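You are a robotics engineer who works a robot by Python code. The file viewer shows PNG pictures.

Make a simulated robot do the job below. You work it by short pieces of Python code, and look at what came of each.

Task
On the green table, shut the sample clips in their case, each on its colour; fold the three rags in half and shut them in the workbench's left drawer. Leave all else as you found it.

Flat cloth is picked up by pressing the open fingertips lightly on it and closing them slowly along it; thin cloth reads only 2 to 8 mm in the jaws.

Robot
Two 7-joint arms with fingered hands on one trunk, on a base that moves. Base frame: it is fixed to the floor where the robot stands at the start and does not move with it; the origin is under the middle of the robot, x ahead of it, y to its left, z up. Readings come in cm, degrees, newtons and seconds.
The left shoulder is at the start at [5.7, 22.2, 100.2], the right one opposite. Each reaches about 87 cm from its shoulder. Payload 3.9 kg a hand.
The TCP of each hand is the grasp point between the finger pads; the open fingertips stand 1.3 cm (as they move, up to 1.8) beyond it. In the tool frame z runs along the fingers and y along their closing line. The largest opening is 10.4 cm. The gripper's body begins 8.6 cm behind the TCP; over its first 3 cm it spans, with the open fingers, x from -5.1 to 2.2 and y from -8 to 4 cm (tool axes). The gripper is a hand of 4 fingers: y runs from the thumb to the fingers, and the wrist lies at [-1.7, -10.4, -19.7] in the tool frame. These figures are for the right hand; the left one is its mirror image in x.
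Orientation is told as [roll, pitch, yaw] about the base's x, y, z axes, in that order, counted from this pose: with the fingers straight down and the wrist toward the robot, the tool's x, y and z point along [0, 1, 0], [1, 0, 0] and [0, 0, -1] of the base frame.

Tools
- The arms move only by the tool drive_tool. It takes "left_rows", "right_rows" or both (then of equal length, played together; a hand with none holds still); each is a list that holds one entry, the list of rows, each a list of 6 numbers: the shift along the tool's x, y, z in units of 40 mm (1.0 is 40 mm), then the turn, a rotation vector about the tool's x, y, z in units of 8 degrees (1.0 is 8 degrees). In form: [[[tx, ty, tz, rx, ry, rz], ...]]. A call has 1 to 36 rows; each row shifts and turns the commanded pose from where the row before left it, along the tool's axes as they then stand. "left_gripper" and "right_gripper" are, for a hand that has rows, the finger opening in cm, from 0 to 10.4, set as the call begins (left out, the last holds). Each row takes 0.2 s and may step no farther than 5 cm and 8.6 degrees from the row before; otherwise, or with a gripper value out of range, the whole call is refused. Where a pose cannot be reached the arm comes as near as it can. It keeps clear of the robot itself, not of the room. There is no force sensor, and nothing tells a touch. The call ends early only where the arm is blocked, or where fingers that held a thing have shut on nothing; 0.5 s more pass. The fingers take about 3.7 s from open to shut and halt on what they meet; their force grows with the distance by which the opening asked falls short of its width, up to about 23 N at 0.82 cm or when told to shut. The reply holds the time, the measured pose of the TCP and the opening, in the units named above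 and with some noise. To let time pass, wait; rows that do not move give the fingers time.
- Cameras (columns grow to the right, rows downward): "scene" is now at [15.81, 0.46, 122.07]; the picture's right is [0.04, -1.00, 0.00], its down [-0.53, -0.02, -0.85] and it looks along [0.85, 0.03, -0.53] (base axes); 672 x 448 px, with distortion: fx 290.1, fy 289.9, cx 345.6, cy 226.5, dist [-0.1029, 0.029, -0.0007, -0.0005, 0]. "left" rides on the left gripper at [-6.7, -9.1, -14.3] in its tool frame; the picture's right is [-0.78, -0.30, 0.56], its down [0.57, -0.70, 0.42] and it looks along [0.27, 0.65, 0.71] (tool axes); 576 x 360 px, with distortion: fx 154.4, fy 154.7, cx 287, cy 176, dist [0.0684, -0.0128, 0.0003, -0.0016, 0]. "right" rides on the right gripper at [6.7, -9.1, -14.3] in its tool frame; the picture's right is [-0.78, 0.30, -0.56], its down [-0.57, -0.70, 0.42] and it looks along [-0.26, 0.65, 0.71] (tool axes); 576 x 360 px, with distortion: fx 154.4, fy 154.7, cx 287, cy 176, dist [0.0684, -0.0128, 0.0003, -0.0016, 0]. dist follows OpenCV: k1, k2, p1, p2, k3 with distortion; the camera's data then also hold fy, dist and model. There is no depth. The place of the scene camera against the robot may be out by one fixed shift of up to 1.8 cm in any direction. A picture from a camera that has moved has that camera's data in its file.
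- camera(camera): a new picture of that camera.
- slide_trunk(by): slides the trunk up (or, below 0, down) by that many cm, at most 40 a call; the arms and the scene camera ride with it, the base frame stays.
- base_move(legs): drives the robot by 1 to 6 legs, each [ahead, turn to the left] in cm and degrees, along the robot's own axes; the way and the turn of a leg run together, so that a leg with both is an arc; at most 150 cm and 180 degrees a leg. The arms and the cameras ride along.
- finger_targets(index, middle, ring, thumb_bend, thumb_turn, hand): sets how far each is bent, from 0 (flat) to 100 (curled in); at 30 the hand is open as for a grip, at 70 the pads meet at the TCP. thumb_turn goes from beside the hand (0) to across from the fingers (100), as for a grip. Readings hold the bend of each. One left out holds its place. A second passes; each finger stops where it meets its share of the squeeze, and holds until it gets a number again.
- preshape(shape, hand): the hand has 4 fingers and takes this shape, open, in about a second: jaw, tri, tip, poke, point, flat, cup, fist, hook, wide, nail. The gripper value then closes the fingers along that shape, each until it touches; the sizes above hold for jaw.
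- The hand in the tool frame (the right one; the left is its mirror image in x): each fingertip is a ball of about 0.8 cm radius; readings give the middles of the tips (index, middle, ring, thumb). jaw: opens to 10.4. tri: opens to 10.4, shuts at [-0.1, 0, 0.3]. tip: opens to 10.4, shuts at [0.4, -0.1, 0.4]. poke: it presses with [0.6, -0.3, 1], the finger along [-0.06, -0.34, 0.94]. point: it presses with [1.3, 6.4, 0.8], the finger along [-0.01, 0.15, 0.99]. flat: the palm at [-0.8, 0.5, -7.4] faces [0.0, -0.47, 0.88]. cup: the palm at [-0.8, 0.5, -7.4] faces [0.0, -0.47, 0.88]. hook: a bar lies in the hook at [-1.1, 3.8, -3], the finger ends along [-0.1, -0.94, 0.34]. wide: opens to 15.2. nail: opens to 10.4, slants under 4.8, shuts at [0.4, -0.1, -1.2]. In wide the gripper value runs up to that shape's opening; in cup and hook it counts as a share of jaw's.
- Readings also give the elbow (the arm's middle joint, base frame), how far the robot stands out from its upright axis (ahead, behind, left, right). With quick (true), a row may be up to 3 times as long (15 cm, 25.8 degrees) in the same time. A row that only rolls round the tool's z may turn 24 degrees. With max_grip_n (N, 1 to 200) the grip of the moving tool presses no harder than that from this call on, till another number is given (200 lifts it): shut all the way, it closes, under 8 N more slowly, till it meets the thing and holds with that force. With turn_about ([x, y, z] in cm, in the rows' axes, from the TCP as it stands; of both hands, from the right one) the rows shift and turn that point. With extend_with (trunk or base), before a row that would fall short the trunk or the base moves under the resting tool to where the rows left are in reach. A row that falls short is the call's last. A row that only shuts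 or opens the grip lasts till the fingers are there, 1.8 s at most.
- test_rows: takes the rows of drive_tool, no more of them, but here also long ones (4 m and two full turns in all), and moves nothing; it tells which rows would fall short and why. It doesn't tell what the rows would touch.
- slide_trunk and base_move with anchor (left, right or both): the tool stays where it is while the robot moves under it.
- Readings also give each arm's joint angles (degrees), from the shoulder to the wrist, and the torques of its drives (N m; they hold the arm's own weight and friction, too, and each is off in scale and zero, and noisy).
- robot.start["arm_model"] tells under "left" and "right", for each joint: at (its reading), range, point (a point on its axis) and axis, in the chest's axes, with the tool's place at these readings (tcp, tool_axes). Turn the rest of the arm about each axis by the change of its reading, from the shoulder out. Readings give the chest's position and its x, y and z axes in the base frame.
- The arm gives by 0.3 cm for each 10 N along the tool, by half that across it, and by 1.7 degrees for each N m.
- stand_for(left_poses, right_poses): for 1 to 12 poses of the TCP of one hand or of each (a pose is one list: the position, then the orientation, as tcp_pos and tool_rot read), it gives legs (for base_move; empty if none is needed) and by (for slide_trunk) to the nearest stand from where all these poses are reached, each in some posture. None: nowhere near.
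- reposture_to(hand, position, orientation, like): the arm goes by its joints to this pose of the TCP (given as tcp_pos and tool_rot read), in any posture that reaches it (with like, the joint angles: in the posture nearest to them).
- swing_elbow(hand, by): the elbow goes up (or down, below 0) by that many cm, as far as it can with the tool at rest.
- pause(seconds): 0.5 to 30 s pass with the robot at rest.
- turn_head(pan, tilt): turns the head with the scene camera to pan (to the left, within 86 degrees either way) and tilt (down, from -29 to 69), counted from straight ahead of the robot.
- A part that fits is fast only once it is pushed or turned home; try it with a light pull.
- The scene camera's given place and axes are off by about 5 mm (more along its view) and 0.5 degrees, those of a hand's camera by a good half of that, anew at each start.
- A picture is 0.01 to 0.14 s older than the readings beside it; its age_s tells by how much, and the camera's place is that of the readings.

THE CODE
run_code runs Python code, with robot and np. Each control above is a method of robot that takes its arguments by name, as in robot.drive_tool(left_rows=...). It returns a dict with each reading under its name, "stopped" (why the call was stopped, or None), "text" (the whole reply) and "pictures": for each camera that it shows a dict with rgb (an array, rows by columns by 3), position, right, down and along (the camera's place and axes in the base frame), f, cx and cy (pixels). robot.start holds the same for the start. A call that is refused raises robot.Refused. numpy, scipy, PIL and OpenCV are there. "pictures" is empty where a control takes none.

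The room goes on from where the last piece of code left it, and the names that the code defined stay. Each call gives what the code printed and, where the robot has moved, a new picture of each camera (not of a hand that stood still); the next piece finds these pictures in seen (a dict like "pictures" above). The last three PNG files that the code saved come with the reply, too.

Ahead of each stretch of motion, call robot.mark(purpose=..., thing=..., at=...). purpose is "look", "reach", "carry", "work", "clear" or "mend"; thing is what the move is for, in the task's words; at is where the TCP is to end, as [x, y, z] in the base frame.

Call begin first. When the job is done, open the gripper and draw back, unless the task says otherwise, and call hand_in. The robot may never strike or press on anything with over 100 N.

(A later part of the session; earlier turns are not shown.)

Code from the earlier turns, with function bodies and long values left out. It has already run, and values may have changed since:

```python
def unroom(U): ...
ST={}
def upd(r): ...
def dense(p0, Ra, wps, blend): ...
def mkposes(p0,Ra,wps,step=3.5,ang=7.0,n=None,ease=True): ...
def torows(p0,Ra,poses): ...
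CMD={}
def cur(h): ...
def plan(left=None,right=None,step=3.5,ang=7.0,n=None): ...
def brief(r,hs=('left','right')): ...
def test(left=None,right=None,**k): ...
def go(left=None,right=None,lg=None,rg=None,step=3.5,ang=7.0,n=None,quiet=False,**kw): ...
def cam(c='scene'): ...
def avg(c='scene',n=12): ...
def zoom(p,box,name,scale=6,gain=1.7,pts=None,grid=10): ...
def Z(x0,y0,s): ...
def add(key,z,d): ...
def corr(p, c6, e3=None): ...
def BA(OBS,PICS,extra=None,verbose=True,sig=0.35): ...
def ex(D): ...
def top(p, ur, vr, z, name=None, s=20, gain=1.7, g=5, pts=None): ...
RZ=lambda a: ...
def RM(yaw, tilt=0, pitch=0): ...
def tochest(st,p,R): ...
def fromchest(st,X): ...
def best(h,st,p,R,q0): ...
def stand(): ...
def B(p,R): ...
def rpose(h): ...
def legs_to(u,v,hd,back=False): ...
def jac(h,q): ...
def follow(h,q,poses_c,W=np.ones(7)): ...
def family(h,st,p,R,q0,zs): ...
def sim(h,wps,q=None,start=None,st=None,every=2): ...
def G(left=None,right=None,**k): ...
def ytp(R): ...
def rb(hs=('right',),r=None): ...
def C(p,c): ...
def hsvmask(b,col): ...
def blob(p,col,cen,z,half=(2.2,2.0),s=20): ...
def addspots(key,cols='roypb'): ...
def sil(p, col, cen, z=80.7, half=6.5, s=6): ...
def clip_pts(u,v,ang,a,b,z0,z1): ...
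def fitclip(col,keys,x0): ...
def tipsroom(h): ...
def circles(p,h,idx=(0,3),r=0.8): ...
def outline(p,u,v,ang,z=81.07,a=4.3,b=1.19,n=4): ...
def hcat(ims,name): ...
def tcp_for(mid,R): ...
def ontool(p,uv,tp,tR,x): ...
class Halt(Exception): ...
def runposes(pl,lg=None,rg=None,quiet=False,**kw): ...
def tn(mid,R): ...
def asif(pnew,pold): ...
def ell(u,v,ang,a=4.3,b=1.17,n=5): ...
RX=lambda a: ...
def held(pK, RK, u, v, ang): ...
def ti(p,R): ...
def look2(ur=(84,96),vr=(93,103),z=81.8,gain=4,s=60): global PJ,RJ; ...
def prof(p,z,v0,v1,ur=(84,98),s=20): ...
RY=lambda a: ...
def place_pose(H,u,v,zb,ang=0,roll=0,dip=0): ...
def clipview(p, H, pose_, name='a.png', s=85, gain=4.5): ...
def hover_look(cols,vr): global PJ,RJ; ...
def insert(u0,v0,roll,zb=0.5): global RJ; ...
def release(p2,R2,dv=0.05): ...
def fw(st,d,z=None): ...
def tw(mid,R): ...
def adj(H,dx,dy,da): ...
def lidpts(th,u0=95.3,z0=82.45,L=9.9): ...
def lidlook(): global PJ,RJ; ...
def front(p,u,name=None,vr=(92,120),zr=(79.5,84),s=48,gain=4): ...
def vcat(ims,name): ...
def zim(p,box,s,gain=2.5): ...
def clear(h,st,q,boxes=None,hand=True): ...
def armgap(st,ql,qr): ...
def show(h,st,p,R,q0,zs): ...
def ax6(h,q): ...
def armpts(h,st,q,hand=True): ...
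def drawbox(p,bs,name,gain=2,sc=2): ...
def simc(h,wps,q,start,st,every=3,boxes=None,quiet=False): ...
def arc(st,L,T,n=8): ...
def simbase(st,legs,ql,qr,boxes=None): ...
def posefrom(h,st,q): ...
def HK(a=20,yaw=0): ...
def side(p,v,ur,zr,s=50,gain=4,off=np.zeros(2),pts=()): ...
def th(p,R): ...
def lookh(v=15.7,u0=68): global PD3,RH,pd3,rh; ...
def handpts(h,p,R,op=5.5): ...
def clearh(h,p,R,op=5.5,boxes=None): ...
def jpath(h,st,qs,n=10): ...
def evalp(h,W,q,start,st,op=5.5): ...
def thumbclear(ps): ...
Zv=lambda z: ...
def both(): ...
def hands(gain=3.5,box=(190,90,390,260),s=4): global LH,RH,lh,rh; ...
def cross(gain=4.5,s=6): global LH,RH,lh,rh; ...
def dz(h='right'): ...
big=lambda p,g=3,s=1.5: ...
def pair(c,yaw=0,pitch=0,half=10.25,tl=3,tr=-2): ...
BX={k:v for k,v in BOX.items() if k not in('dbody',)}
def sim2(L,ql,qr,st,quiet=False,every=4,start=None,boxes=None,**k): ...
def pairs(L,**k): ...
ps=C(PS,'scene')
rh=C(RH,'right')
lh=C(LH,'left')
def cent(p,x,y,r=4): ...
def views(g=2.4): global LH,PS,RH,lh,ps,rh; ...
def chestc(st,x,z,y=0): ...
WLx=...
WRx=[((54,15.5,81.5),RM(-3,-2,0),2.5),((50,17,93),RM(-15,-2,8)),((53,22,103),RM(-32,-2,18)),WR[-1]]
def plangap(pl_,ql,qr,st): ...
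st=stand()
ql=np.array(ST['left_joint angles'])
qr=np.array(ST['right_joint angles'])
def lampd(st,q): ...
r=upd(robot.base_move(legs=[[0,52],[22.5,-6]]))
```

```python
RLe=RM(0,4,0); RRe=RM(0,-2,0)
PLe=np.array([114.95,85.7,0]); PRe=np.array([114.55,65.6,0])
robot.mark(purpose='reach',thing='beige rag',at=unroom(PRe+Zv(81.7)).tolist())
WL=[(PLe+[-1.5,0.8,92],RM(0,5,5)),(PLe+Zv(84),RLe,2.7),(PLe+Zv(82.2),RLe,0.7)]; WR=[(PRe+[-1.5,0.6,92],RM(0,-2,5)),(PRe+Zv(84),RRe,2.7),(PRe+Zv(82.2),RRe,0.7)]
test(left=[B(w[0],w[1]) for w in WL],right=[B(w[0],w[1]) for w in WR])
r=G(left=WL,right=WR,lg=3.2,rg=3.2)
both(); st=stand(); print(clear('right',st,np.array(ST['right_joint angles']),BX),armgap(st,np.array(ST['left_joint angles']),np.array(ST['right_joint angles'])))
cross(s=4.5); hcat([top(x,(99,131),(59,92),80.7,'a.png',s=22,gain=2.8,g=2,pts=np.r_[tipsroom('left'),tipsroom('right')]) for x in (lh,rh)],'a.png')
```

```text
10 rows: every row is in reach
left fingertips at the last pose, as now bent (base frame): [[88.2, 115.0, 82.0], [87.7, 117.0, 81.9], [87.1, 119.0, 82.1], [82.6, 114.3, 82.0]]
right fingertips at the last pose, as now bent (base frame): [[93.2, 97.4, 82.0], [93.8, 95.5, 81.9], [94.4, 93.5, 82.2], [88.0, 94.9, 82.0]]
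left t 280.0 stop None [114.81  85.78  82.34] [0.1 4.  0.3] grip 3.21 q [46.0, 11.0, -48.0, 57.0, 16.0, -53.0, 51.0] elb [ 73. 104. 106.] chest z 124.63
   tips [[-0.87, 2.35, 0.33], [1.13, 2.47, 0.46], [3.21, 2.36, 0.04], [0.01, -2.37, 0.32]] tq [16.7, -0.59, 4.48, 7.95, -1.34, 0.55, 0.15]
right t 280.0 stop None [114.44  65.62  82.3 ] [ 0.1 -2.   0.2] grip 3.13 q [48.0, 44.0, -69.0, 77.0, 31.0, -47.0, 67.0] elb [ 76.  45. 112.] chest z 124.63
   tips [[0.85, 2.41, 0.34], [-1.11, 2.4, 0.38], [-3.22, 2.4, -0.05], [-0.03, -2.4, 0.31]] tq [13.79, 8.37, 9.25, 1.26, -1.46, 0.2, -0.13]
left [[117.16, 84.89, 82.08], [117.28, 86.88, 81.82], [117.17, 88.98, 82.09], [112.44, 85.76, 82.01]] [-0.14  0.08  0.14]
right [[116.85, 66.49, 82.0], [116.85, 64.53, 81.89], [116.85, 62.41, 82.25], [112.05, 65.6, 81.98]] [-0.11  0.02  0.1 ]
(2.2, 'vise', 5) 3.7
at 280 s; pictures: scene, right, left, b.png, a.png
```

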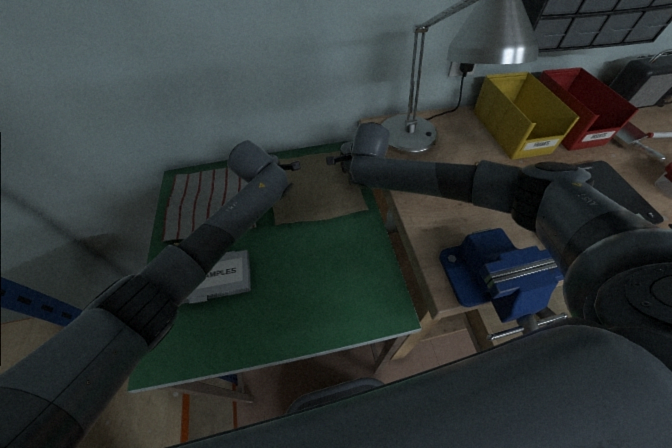

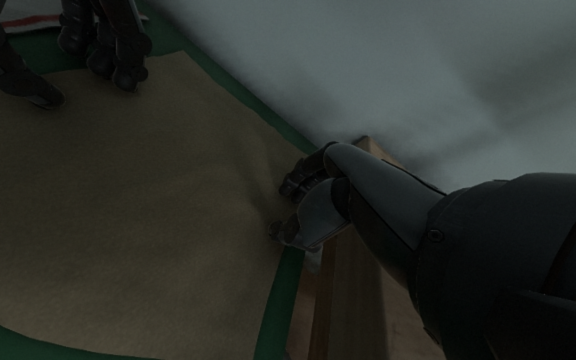

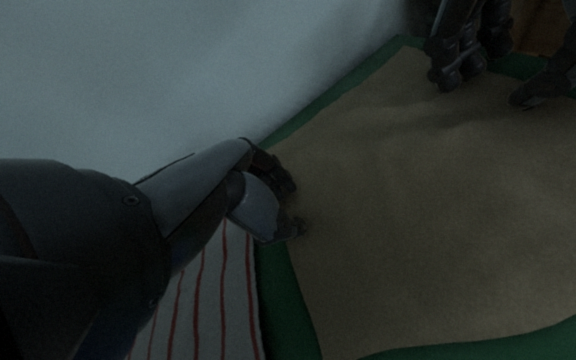

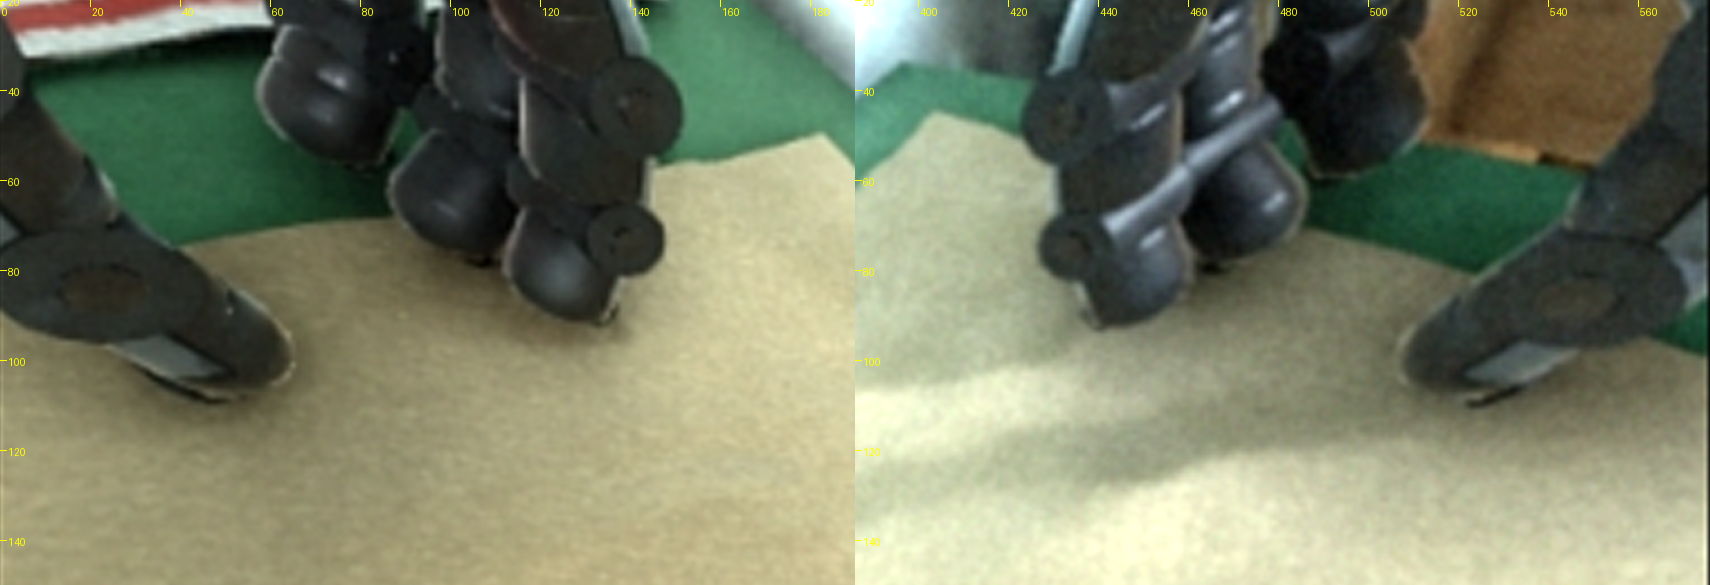

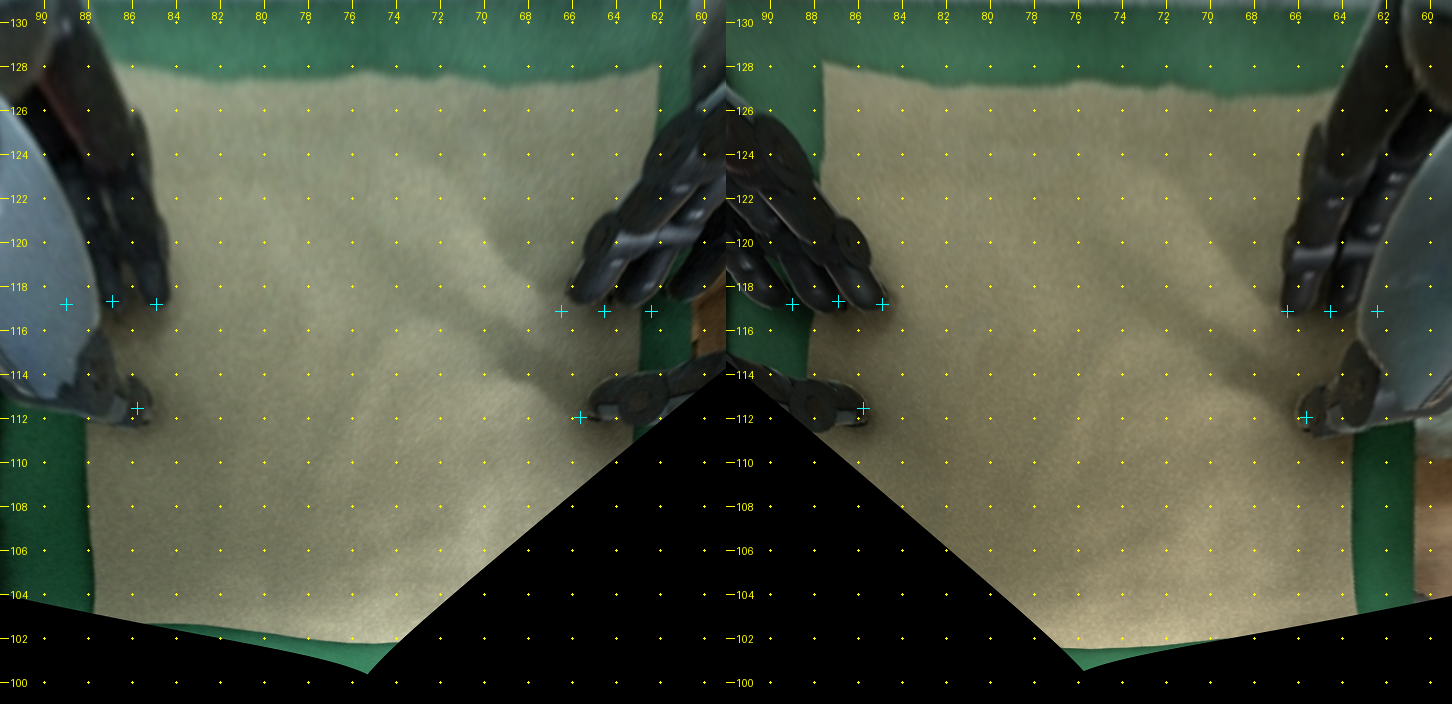

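```python
PLe=np.array([115.25,85.6,0]); PRe=np.array([114.55,65.7,0])
r=G(left=[(PLe+Zv(81.62),RLe,0.25)],right=[(PRe+Zv(81.55),RRe,0.25)])
both()
```

```text
left t 281.3 stop None [115.16  85.65  81.94] [0.1 4.  0.4] grip 3.24 q [46.0, 10.0, -48.0, 54.0, 16.0, -51.0, 51.0] elb [ 74. 104. 106.] chest z 124.65
   tips [[-0.87, 2.35, 0.33], [1.15, 2.32, 0.34], [3.21, 2.36, 0.04], [-0.05, -2.52, 0.24]] tq [15.12, -0.41, 3.28, 5.84, -0.94, 0.3, 0.05]
right t 281.3 stop None [114.47  65.73  81.74] [ 0.1 -2.   0.3] grip 3.13 q [47.0, 43.0, -69.0, 76.0, 30.0, -46.0, 67.0] elb [ 76.  45. 111.] chest z 124.65
   tips [[0.85, 2.41, 0.34], [-1.11, 2.4, 0.38], [-3.22, 2.4, -0.05], [-0.03, -2.4, 0.31]] tq [12.7, 8.3, 8.49, 1.34, -1.25, -0.03, -0.13]
left [[117.51, 84.76, 81.69], [117.48, 86.78, 81.54], [117.52, 88.85, 81.69], [112.64, 85.58, 81.69]] [-0.09  0.05  0.32]
right [[116.88, 66.59, 81.44], [116.87, 64.64, 81.33], [116.87, 62.51, 81.69], [112.07, 65.71, 81.42]] [-0.08  0.03  0.19]
at 281 s; pictures: scene, right, left
```

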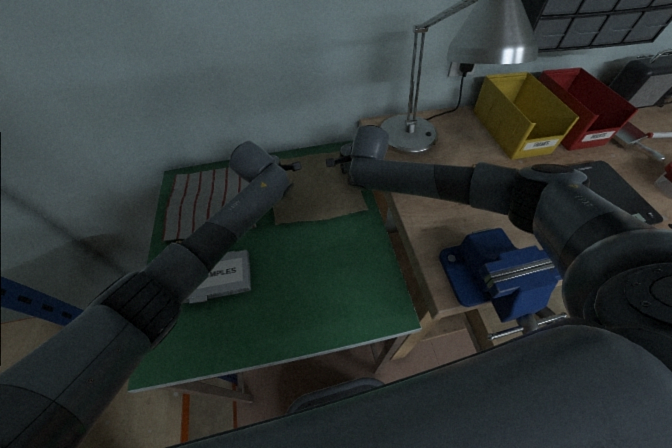

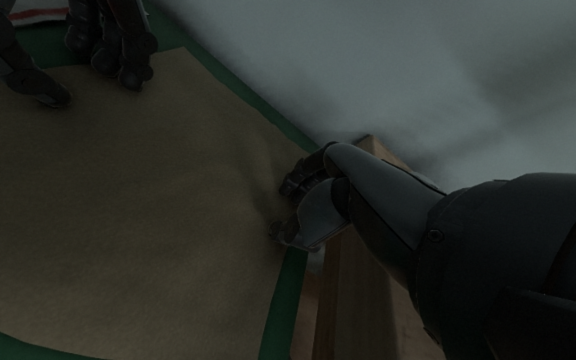

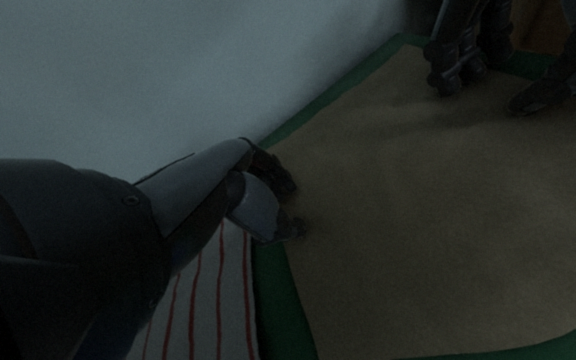

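```python
robot.mark(purpose='work',thing='beige rag (pinch its middle line to fold it)',at=unroom(PRe+Zv(81.5)).tolist())
try: r=G(left=[(PLe+Zv(81.66),RLe)],right=[(PRe+Zv(81.45),RRe)],lg=0,rg=0,n=6)
except Halt as e: print('halt',e)
both(); cross(s=4.5); hcat([top(x,(99,131),(59,92),80.7,'a.png',s=22,gain=2.8,g=2) for x in (lh,rh)],'a.png')
```

```text
left t 284.5 stop None [115.14  85.48  82.11] [-0.   4.   0.4] grip 0.0 q [47.0, 10.0, -48.0, 54.0, 16.0, -51.0, 50.0] elb [ 74. 104. 106.] chest z 124.68
   tips [[-0.69, 0.49, 0.49], [1.1, 0.57, 0.36], [2.86, 0.07, -0.04], [0.0, -0.96, 0.52]] tq [13.83, 0.37, 2.7, 5.01, -0.85, -0.26, -0.04]
right t 284.5 stop None [114.38  65.79  81.8 ] [ 0.1 -2.   0.3] grip 0.0 q [47.0, 42.0, -69.0, 76.0, 30.0, -46.0, 67.0] elb [ 76.  45. 111.] chest z 124.68
   tips [[0.76, 0.33, 0.47], [-1.17, 0.46, 0.51], [-2.9, -0.04, 0.08], [-0.01, -0.99, 0.4]] tq [11.91, 8.35, 7.43, 0.35, -0.98, -0.07, -0.21]
left [[115.63, 84.76, 81.67], [115.71, 86.55, 81.68], [115.21, 88.33, 81.95], [114.18, 85.44, 81.58]] [-0.11 -0.12  0.45]
right [[114.71, 66.56, 81.36], [114.84, 64.64, 81.25], [114.34, 62.89, 81.62], [113.39, 65.79, 81.39]] [-0.17  0.09  0.35]
at 285 s; pictures: scene, right, left, b.png, a.png
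```

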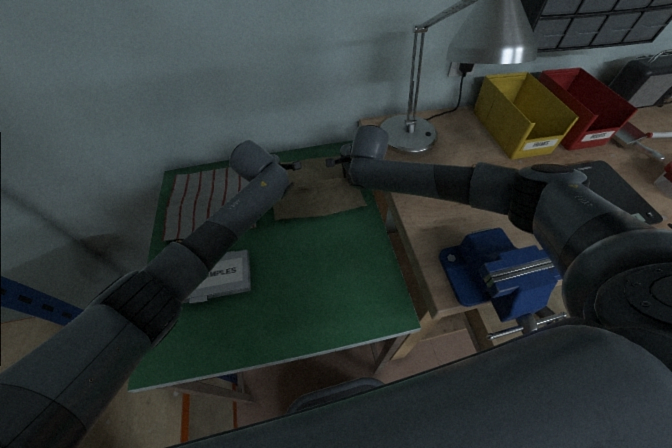

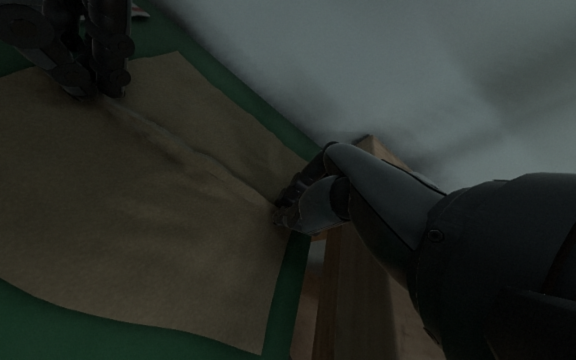

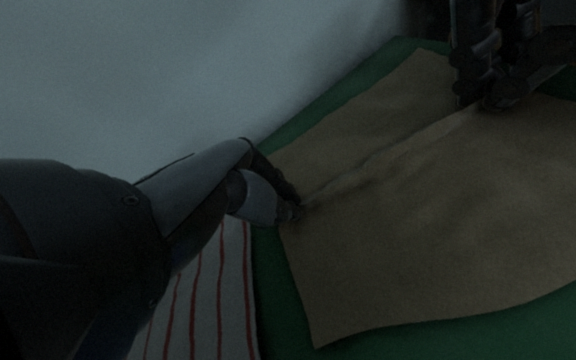

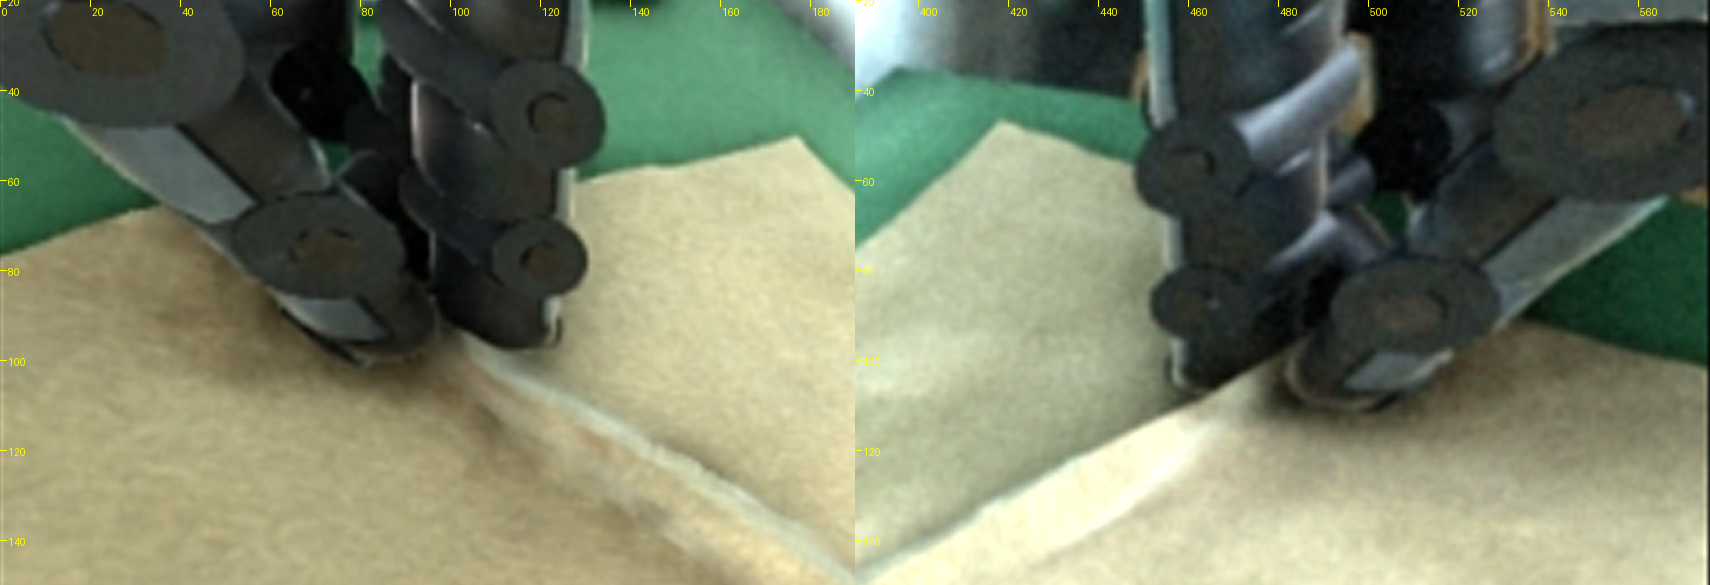

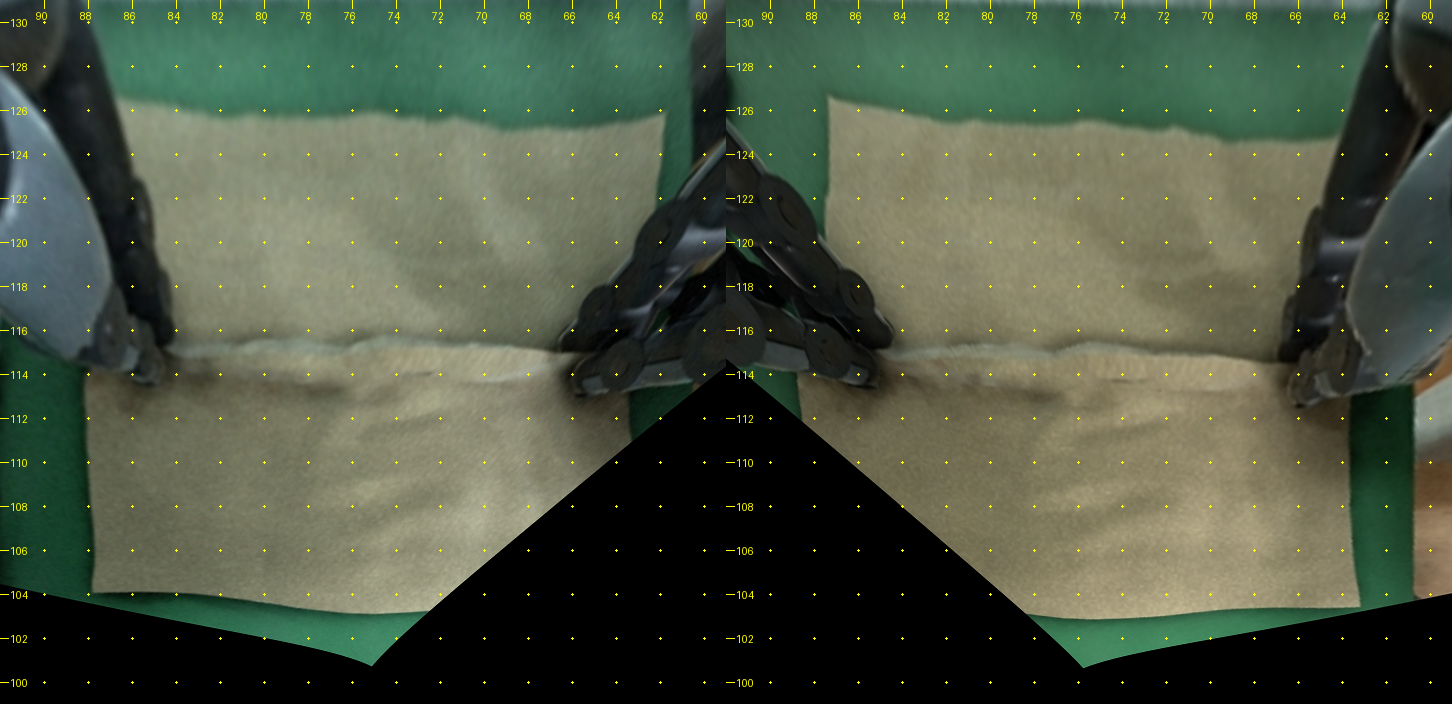

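```python
robot.mark(purpose='work',thing='beige rag (lift so it folds in half)',at=unroom(PRe+Zv(96)).tolist())
try: r=G(left=[(PLe+Zv(85.5),RLe,0.8)],right=[(PRe+Zv(85.4),RRe,0.8)])
except Halt as e: print('halt',e)
both(); views(3)
```

```text
left t 286.7 stop None [115.13  85.66  85.64] [-0.   3.9  0.1] grip 0.0 q [47.0, 12.0, -46.0, 61.0, 17.0, -58.0, 49.0] elb [ 74. 105. 107.] chest z 124.67
   tips [[-0.65, 0.5, 0.37], [1.18, 0.3, 0.35], [3.02, 0.38, 0.0], [0.04, -0.51, 0.22]] tq [17.13, -0.47, 4.46, 7.55, -1.32, 0.56, 0.09]
right t 286.7 stop None [114.41  65.75  85.46] [ 0.1 -2.   0.2] grip 0.0 q [49.0, 46.0, -67.0, 82.0, 33.0, -50.0, 66.0] elb [ 76.  44. 113.] chest z 124.67
   tips [[0.76, 0.33, 0.47], [-1.12, 0.58, 0.51], [-2.9, -0.04, 0.08], [-0.01, -0.99, 0.4]] tq [14.09, 9.14, 9.66, 1.29, -1.38, 0.23, -0.18]
left [[115.63, 84.99, 85.32], [115.43, 86.81, 85.21], [115.51, 88.67, 85.44], [114.62, 85.68, 85.42]] [-0.12  0.06  0.14]
right [[114.74, 66.52, 85.02], [114.99, 64.65, 84.91], [114.37, 62.85, 85.28], [113.42, 65.75, 85.06]] [-0.14  0.05  0.06]
at 287 s; pictures: scene, right, left, b.png
```

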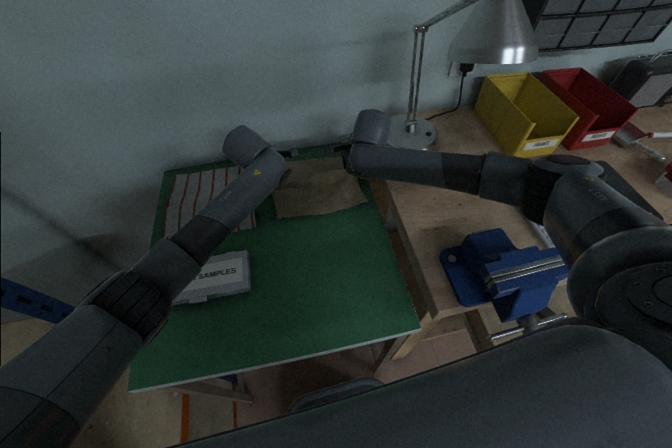

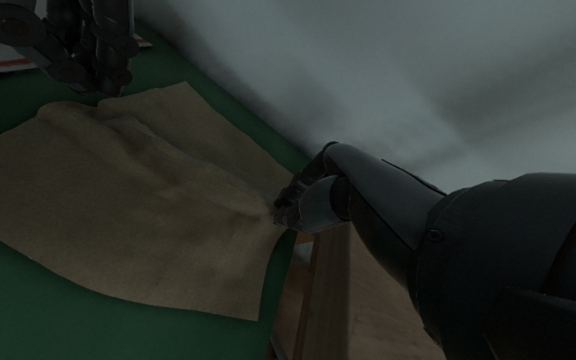

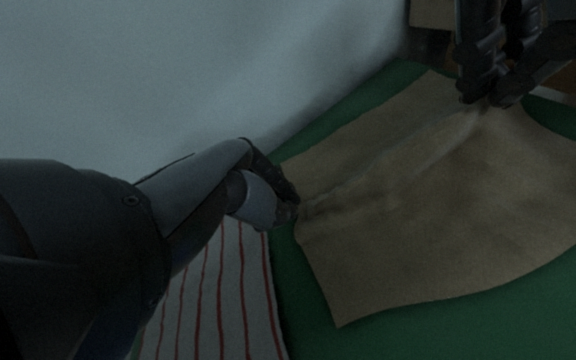

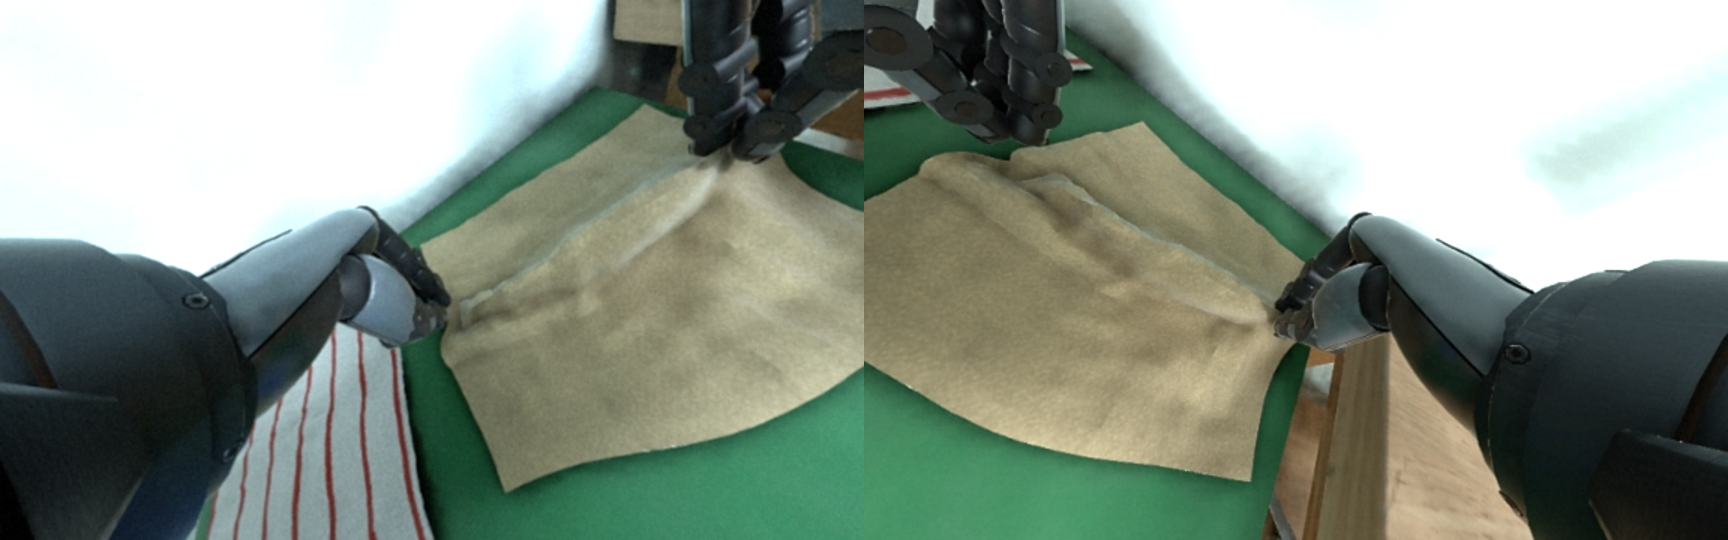

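```python
hcat([top(x,(99,131),(59,92),80.9,'a.png',s=22,gain=2.8,g=2) for x in (lh,rh)],'a.png')
zoom(rh,(0,60,200,200),'c.png',scale=6,gain=3.5,grid=20)
```

```text
at 287 s; pictures: a.png, c.png
```

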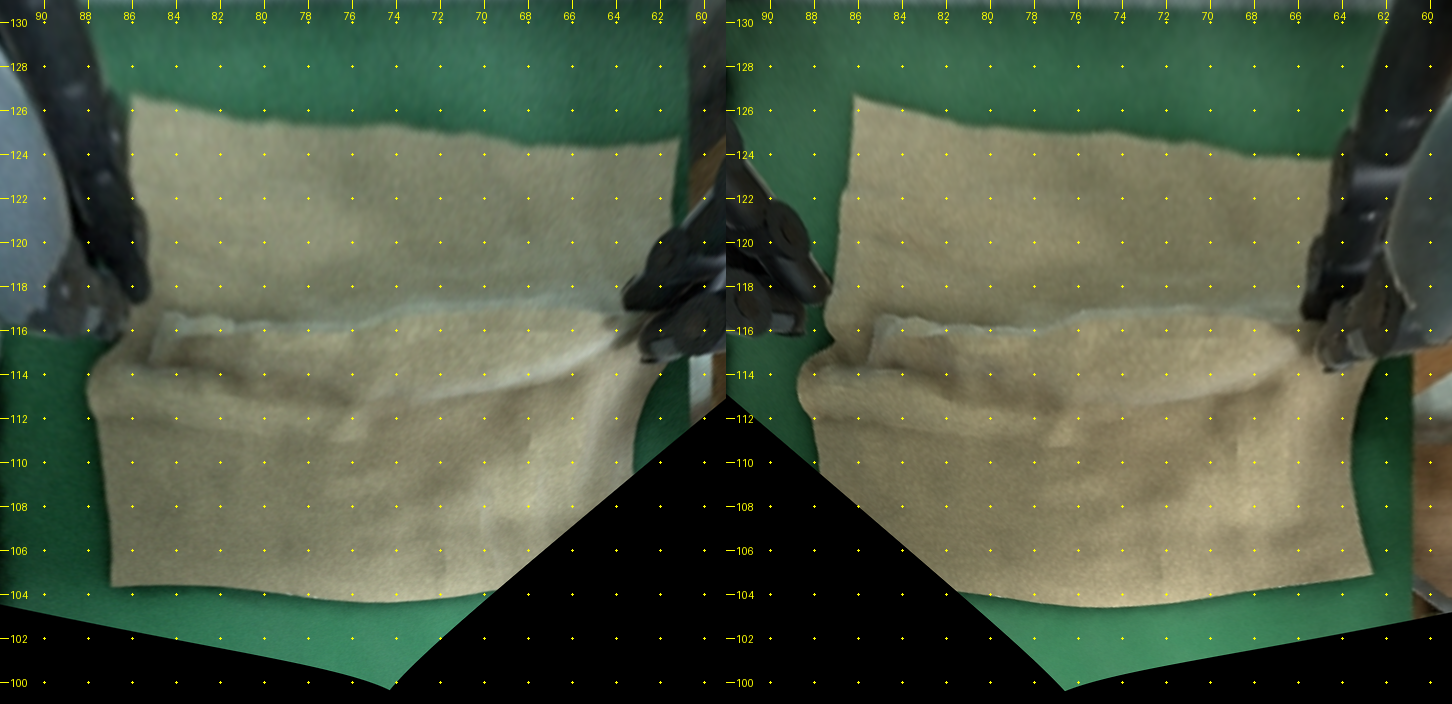

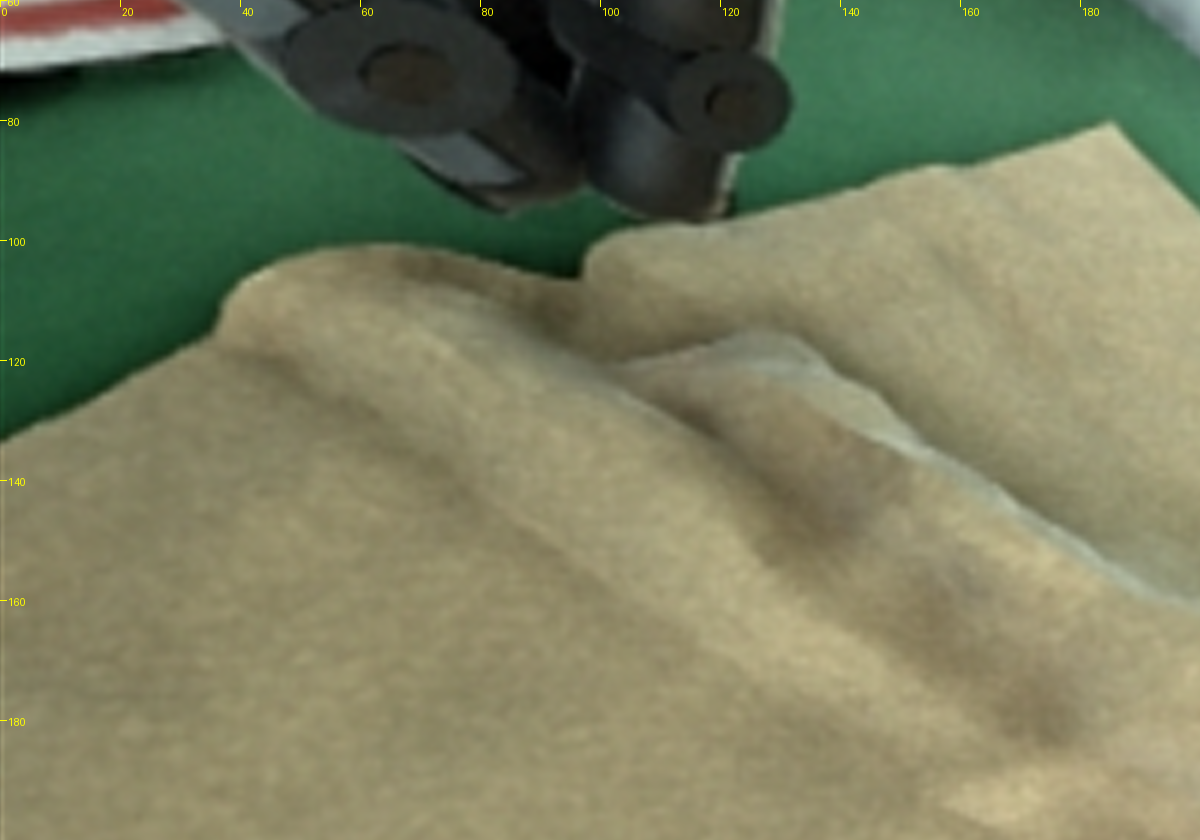

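```python
PLe=np.array([115.3,84.6,0])
robot.mark(purpose='mend',thing='beige rag (pinch the slipped end again)',at=unroom(PLe+Zv(81.7)).tolist())
r=G(left=[(PLe+Zv(84.2),RLe,0.35),(PLe+Zv(82.4),RLe,0.7),(PLe+Zv(81.6),RLe,0.3)],lg=4.4)
both(); cross(s=4.5)
```

```text
left t 289.2 stop None [115.18  84.65  81.98] [0.1 3.9 0.4] grip 4.37 q [47.0, 8.0, -48.0, 53.0, 15.0, -51.0, 51.0] elb [ 74. 103. 106.] chest z 124.66
   tips [[-0.9, 3.05, 0.37], [1.09, 2.95, 0.42], [3.14, 3.02, 0.07], [-0.04, -3.05, 0.32]] tq [14.49, -0.95, 2.76, 6.54, -0.77, 0.28, 0.19]
left [[118.24, 83.73, 81.69], [118.14, 85.72, 81.51], [118.2, 87.78, 81.72], [112.14, 84.58, 81.64]] [-0.12  0.05  0.38]
right [[114.73, 66.52, 85.15], [114.98, 64.64, 85.04], [114.36, 62.84, 85.41], [113.41, 65.74, 85.19]] [-0.15  0.04  0.19]
at 289 s; pictures: scene, left, b.png
```

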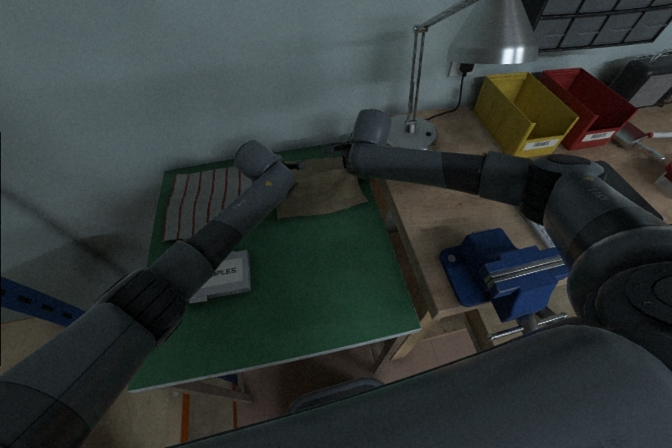

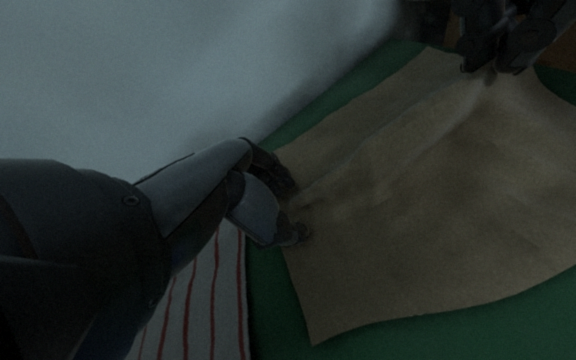

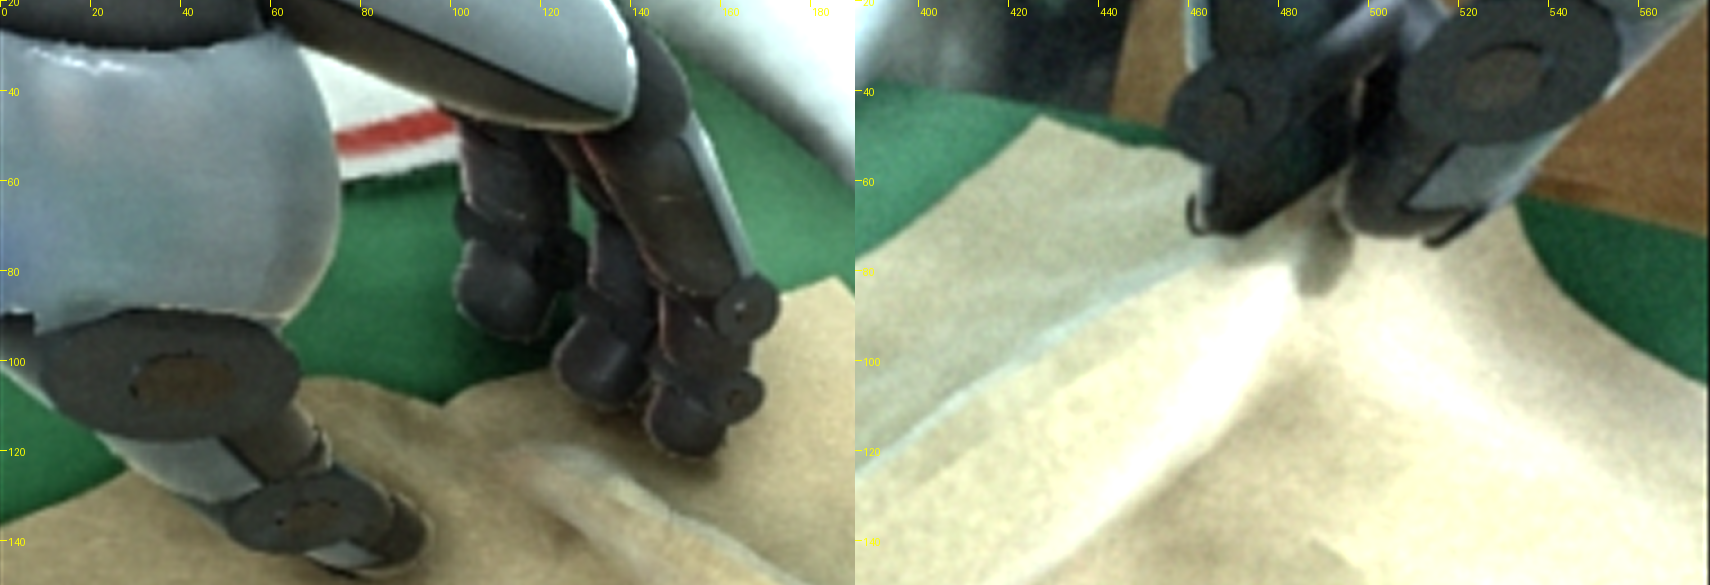

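```python
try: r=G(left=[(PLe+Zv(81.62),RLe)],lg=0,n=8)
except Halt as e: print('halt',e)
both(); cross(s=4.5); hcat([top(x,(99,131),(59,92),80.9,'a.png',s=22,gain=2.8,g=2) for x in (lh,rh)],'a.png')
```

```text
left t 293.4 stop None [115.26  84.52  82.1 ] [-0.1  4.   0.4] grip 0.0 q [47.0, 8.0, -48.0, 53.0, 16.0, -51.0, 51.0] elb [ 74. 103. 106.] chest z 124.65
   tips [[-0.74, 0.18, 0.37], [1.11, 0.31, 0.38], [2.97, 0.05, 0.08], [0.17, -1.03, 0.25]] tq [13.27, -0.33, 2.57, 4.94, -0.65, -0.29, 0.03]
left [[115.44, 83.76, 81.78], [115.58, 85.6, 81.65], [115.32, 87.48, 81.81], [114.23, 84.68, 81.83]] [-0.04 -0.08  0.48]
right [[114.72, 66.54, 85.14], [114.98, 64.66, 85.03], [114.36, 62.87, 85.4], [113.4, 65.76, 85.18]] [-0.16  0.06  0.18]
at 293 s; pictures: scene, left, b.png, a.png
```

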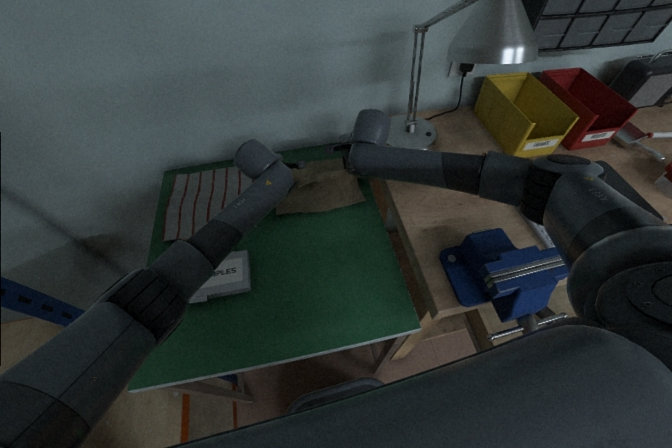

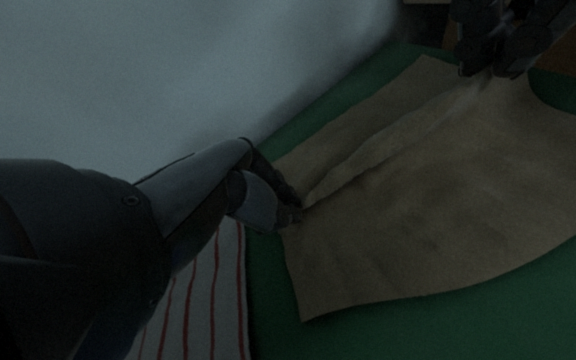

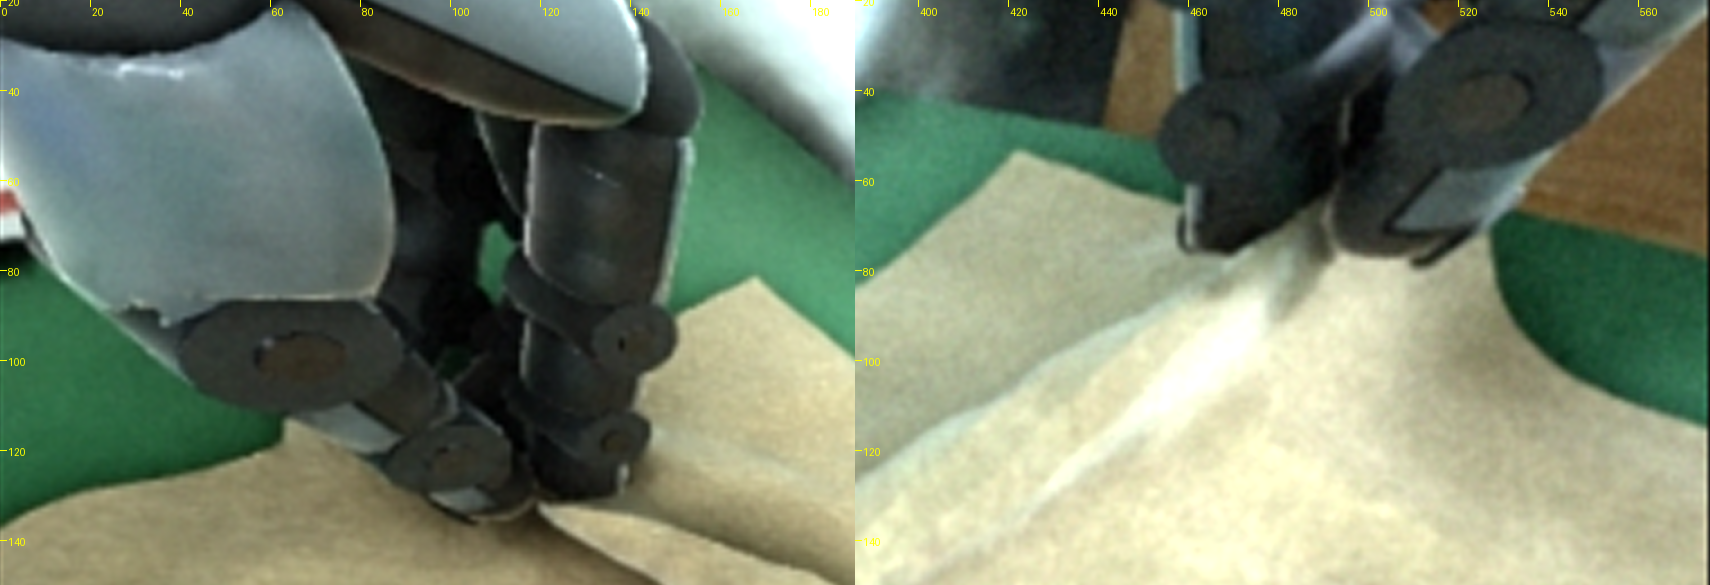

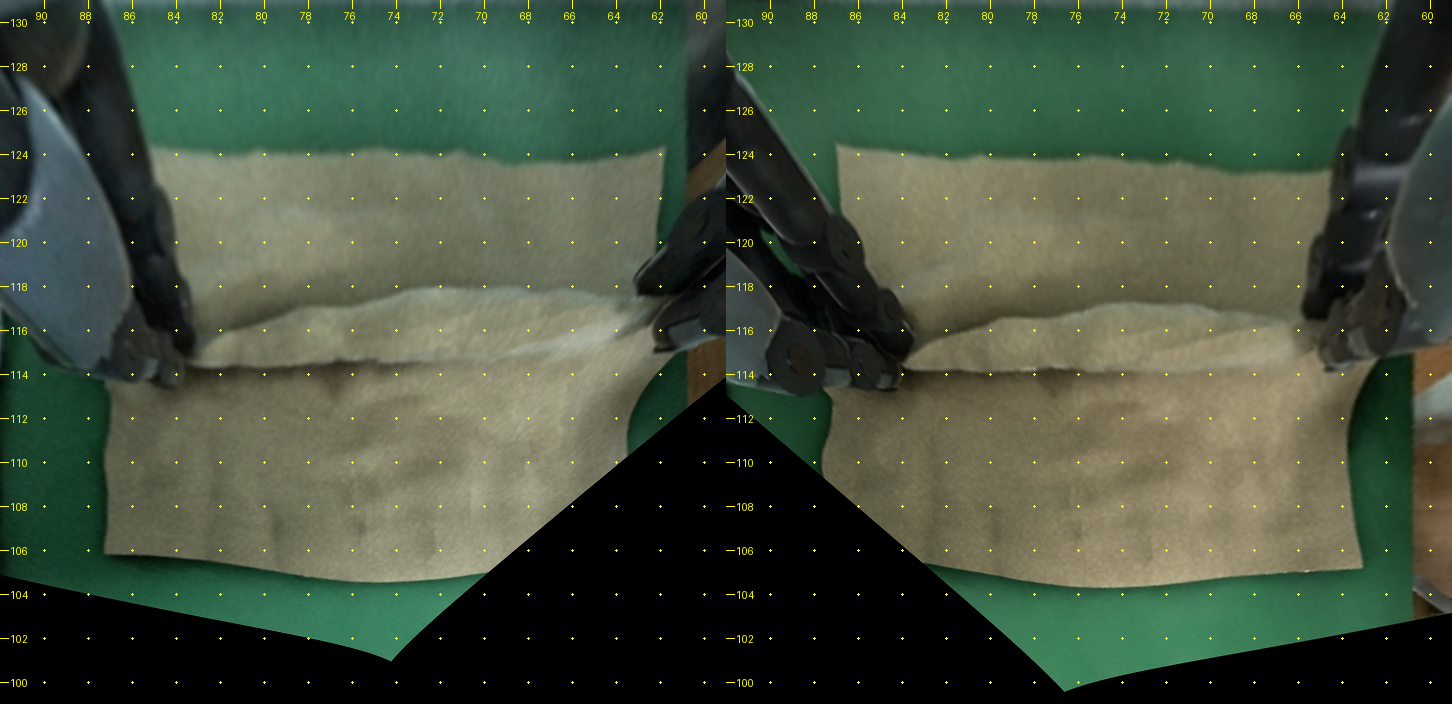

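```python
robot.mark(purpose='work',thing='beige rag (lift so it folds in half)',at=unroom(PRe+Zv(96)).tolist())
try: r=G(left=[(PLe+[0,0.4,85.8],RLe,0.7)],right=[(PRe+Zv(85.8),RRe,0.8)])
except Halt as e: print('halt',e)
both(); views(3)
```

```text
left t 295.1 stop None [115.2   85.08  85.89] [0.1 3.9 0.1] grip 0.0 q [47.0, 11.0, -46.0, 61.0, 17.0, -58.0, 49.0] elb [ 74. 104. 107.] chest z 124.66
   tips [[-0.74, 0.18, 0.37], [1.11, 0.31, 0.38], [2.97, 0.05, 0.08], [0.17, -1.03, 0.25]] tq [16.85, 0.35, 4.87, 6.38, -1.47, 0.21, -0.02]
right t 295.1 stop None [114.46  65.84  85.93] [ 0.1 -2.   0.2] grip 0.0 q [49.0, 46.0, -67.0, 82.0, 33.0, -51.0, 65.0] elb [ 76.  44. 113.] chest z 124.66
   tips [[0.76, 0.33, 0.47], [-1.12, 0.58, 0.51], [-2.9, -0.04, 0.08], [-0.01, -0.99, 0.4]] tq [13.94, 10.93, 9.63, 0.29, -1.68, -0.28, -0.22]
left [[115.38, 84.31, 85.57], [115.5, 86.16, 85.44], [115.24, 88.03, 85.61], [114.17, 85.23, 85.63]] [-0.1   0.08  0.09]
right [[114.79, 66.61, 85.49], [115.04, 64.74, 85.38], [114.42, 62.94, 85.75], [113.47, 65.84, 85.53]] [-0.09  0.14  0.13]
at 295 s; pictures: scene, right, left, b.png
```

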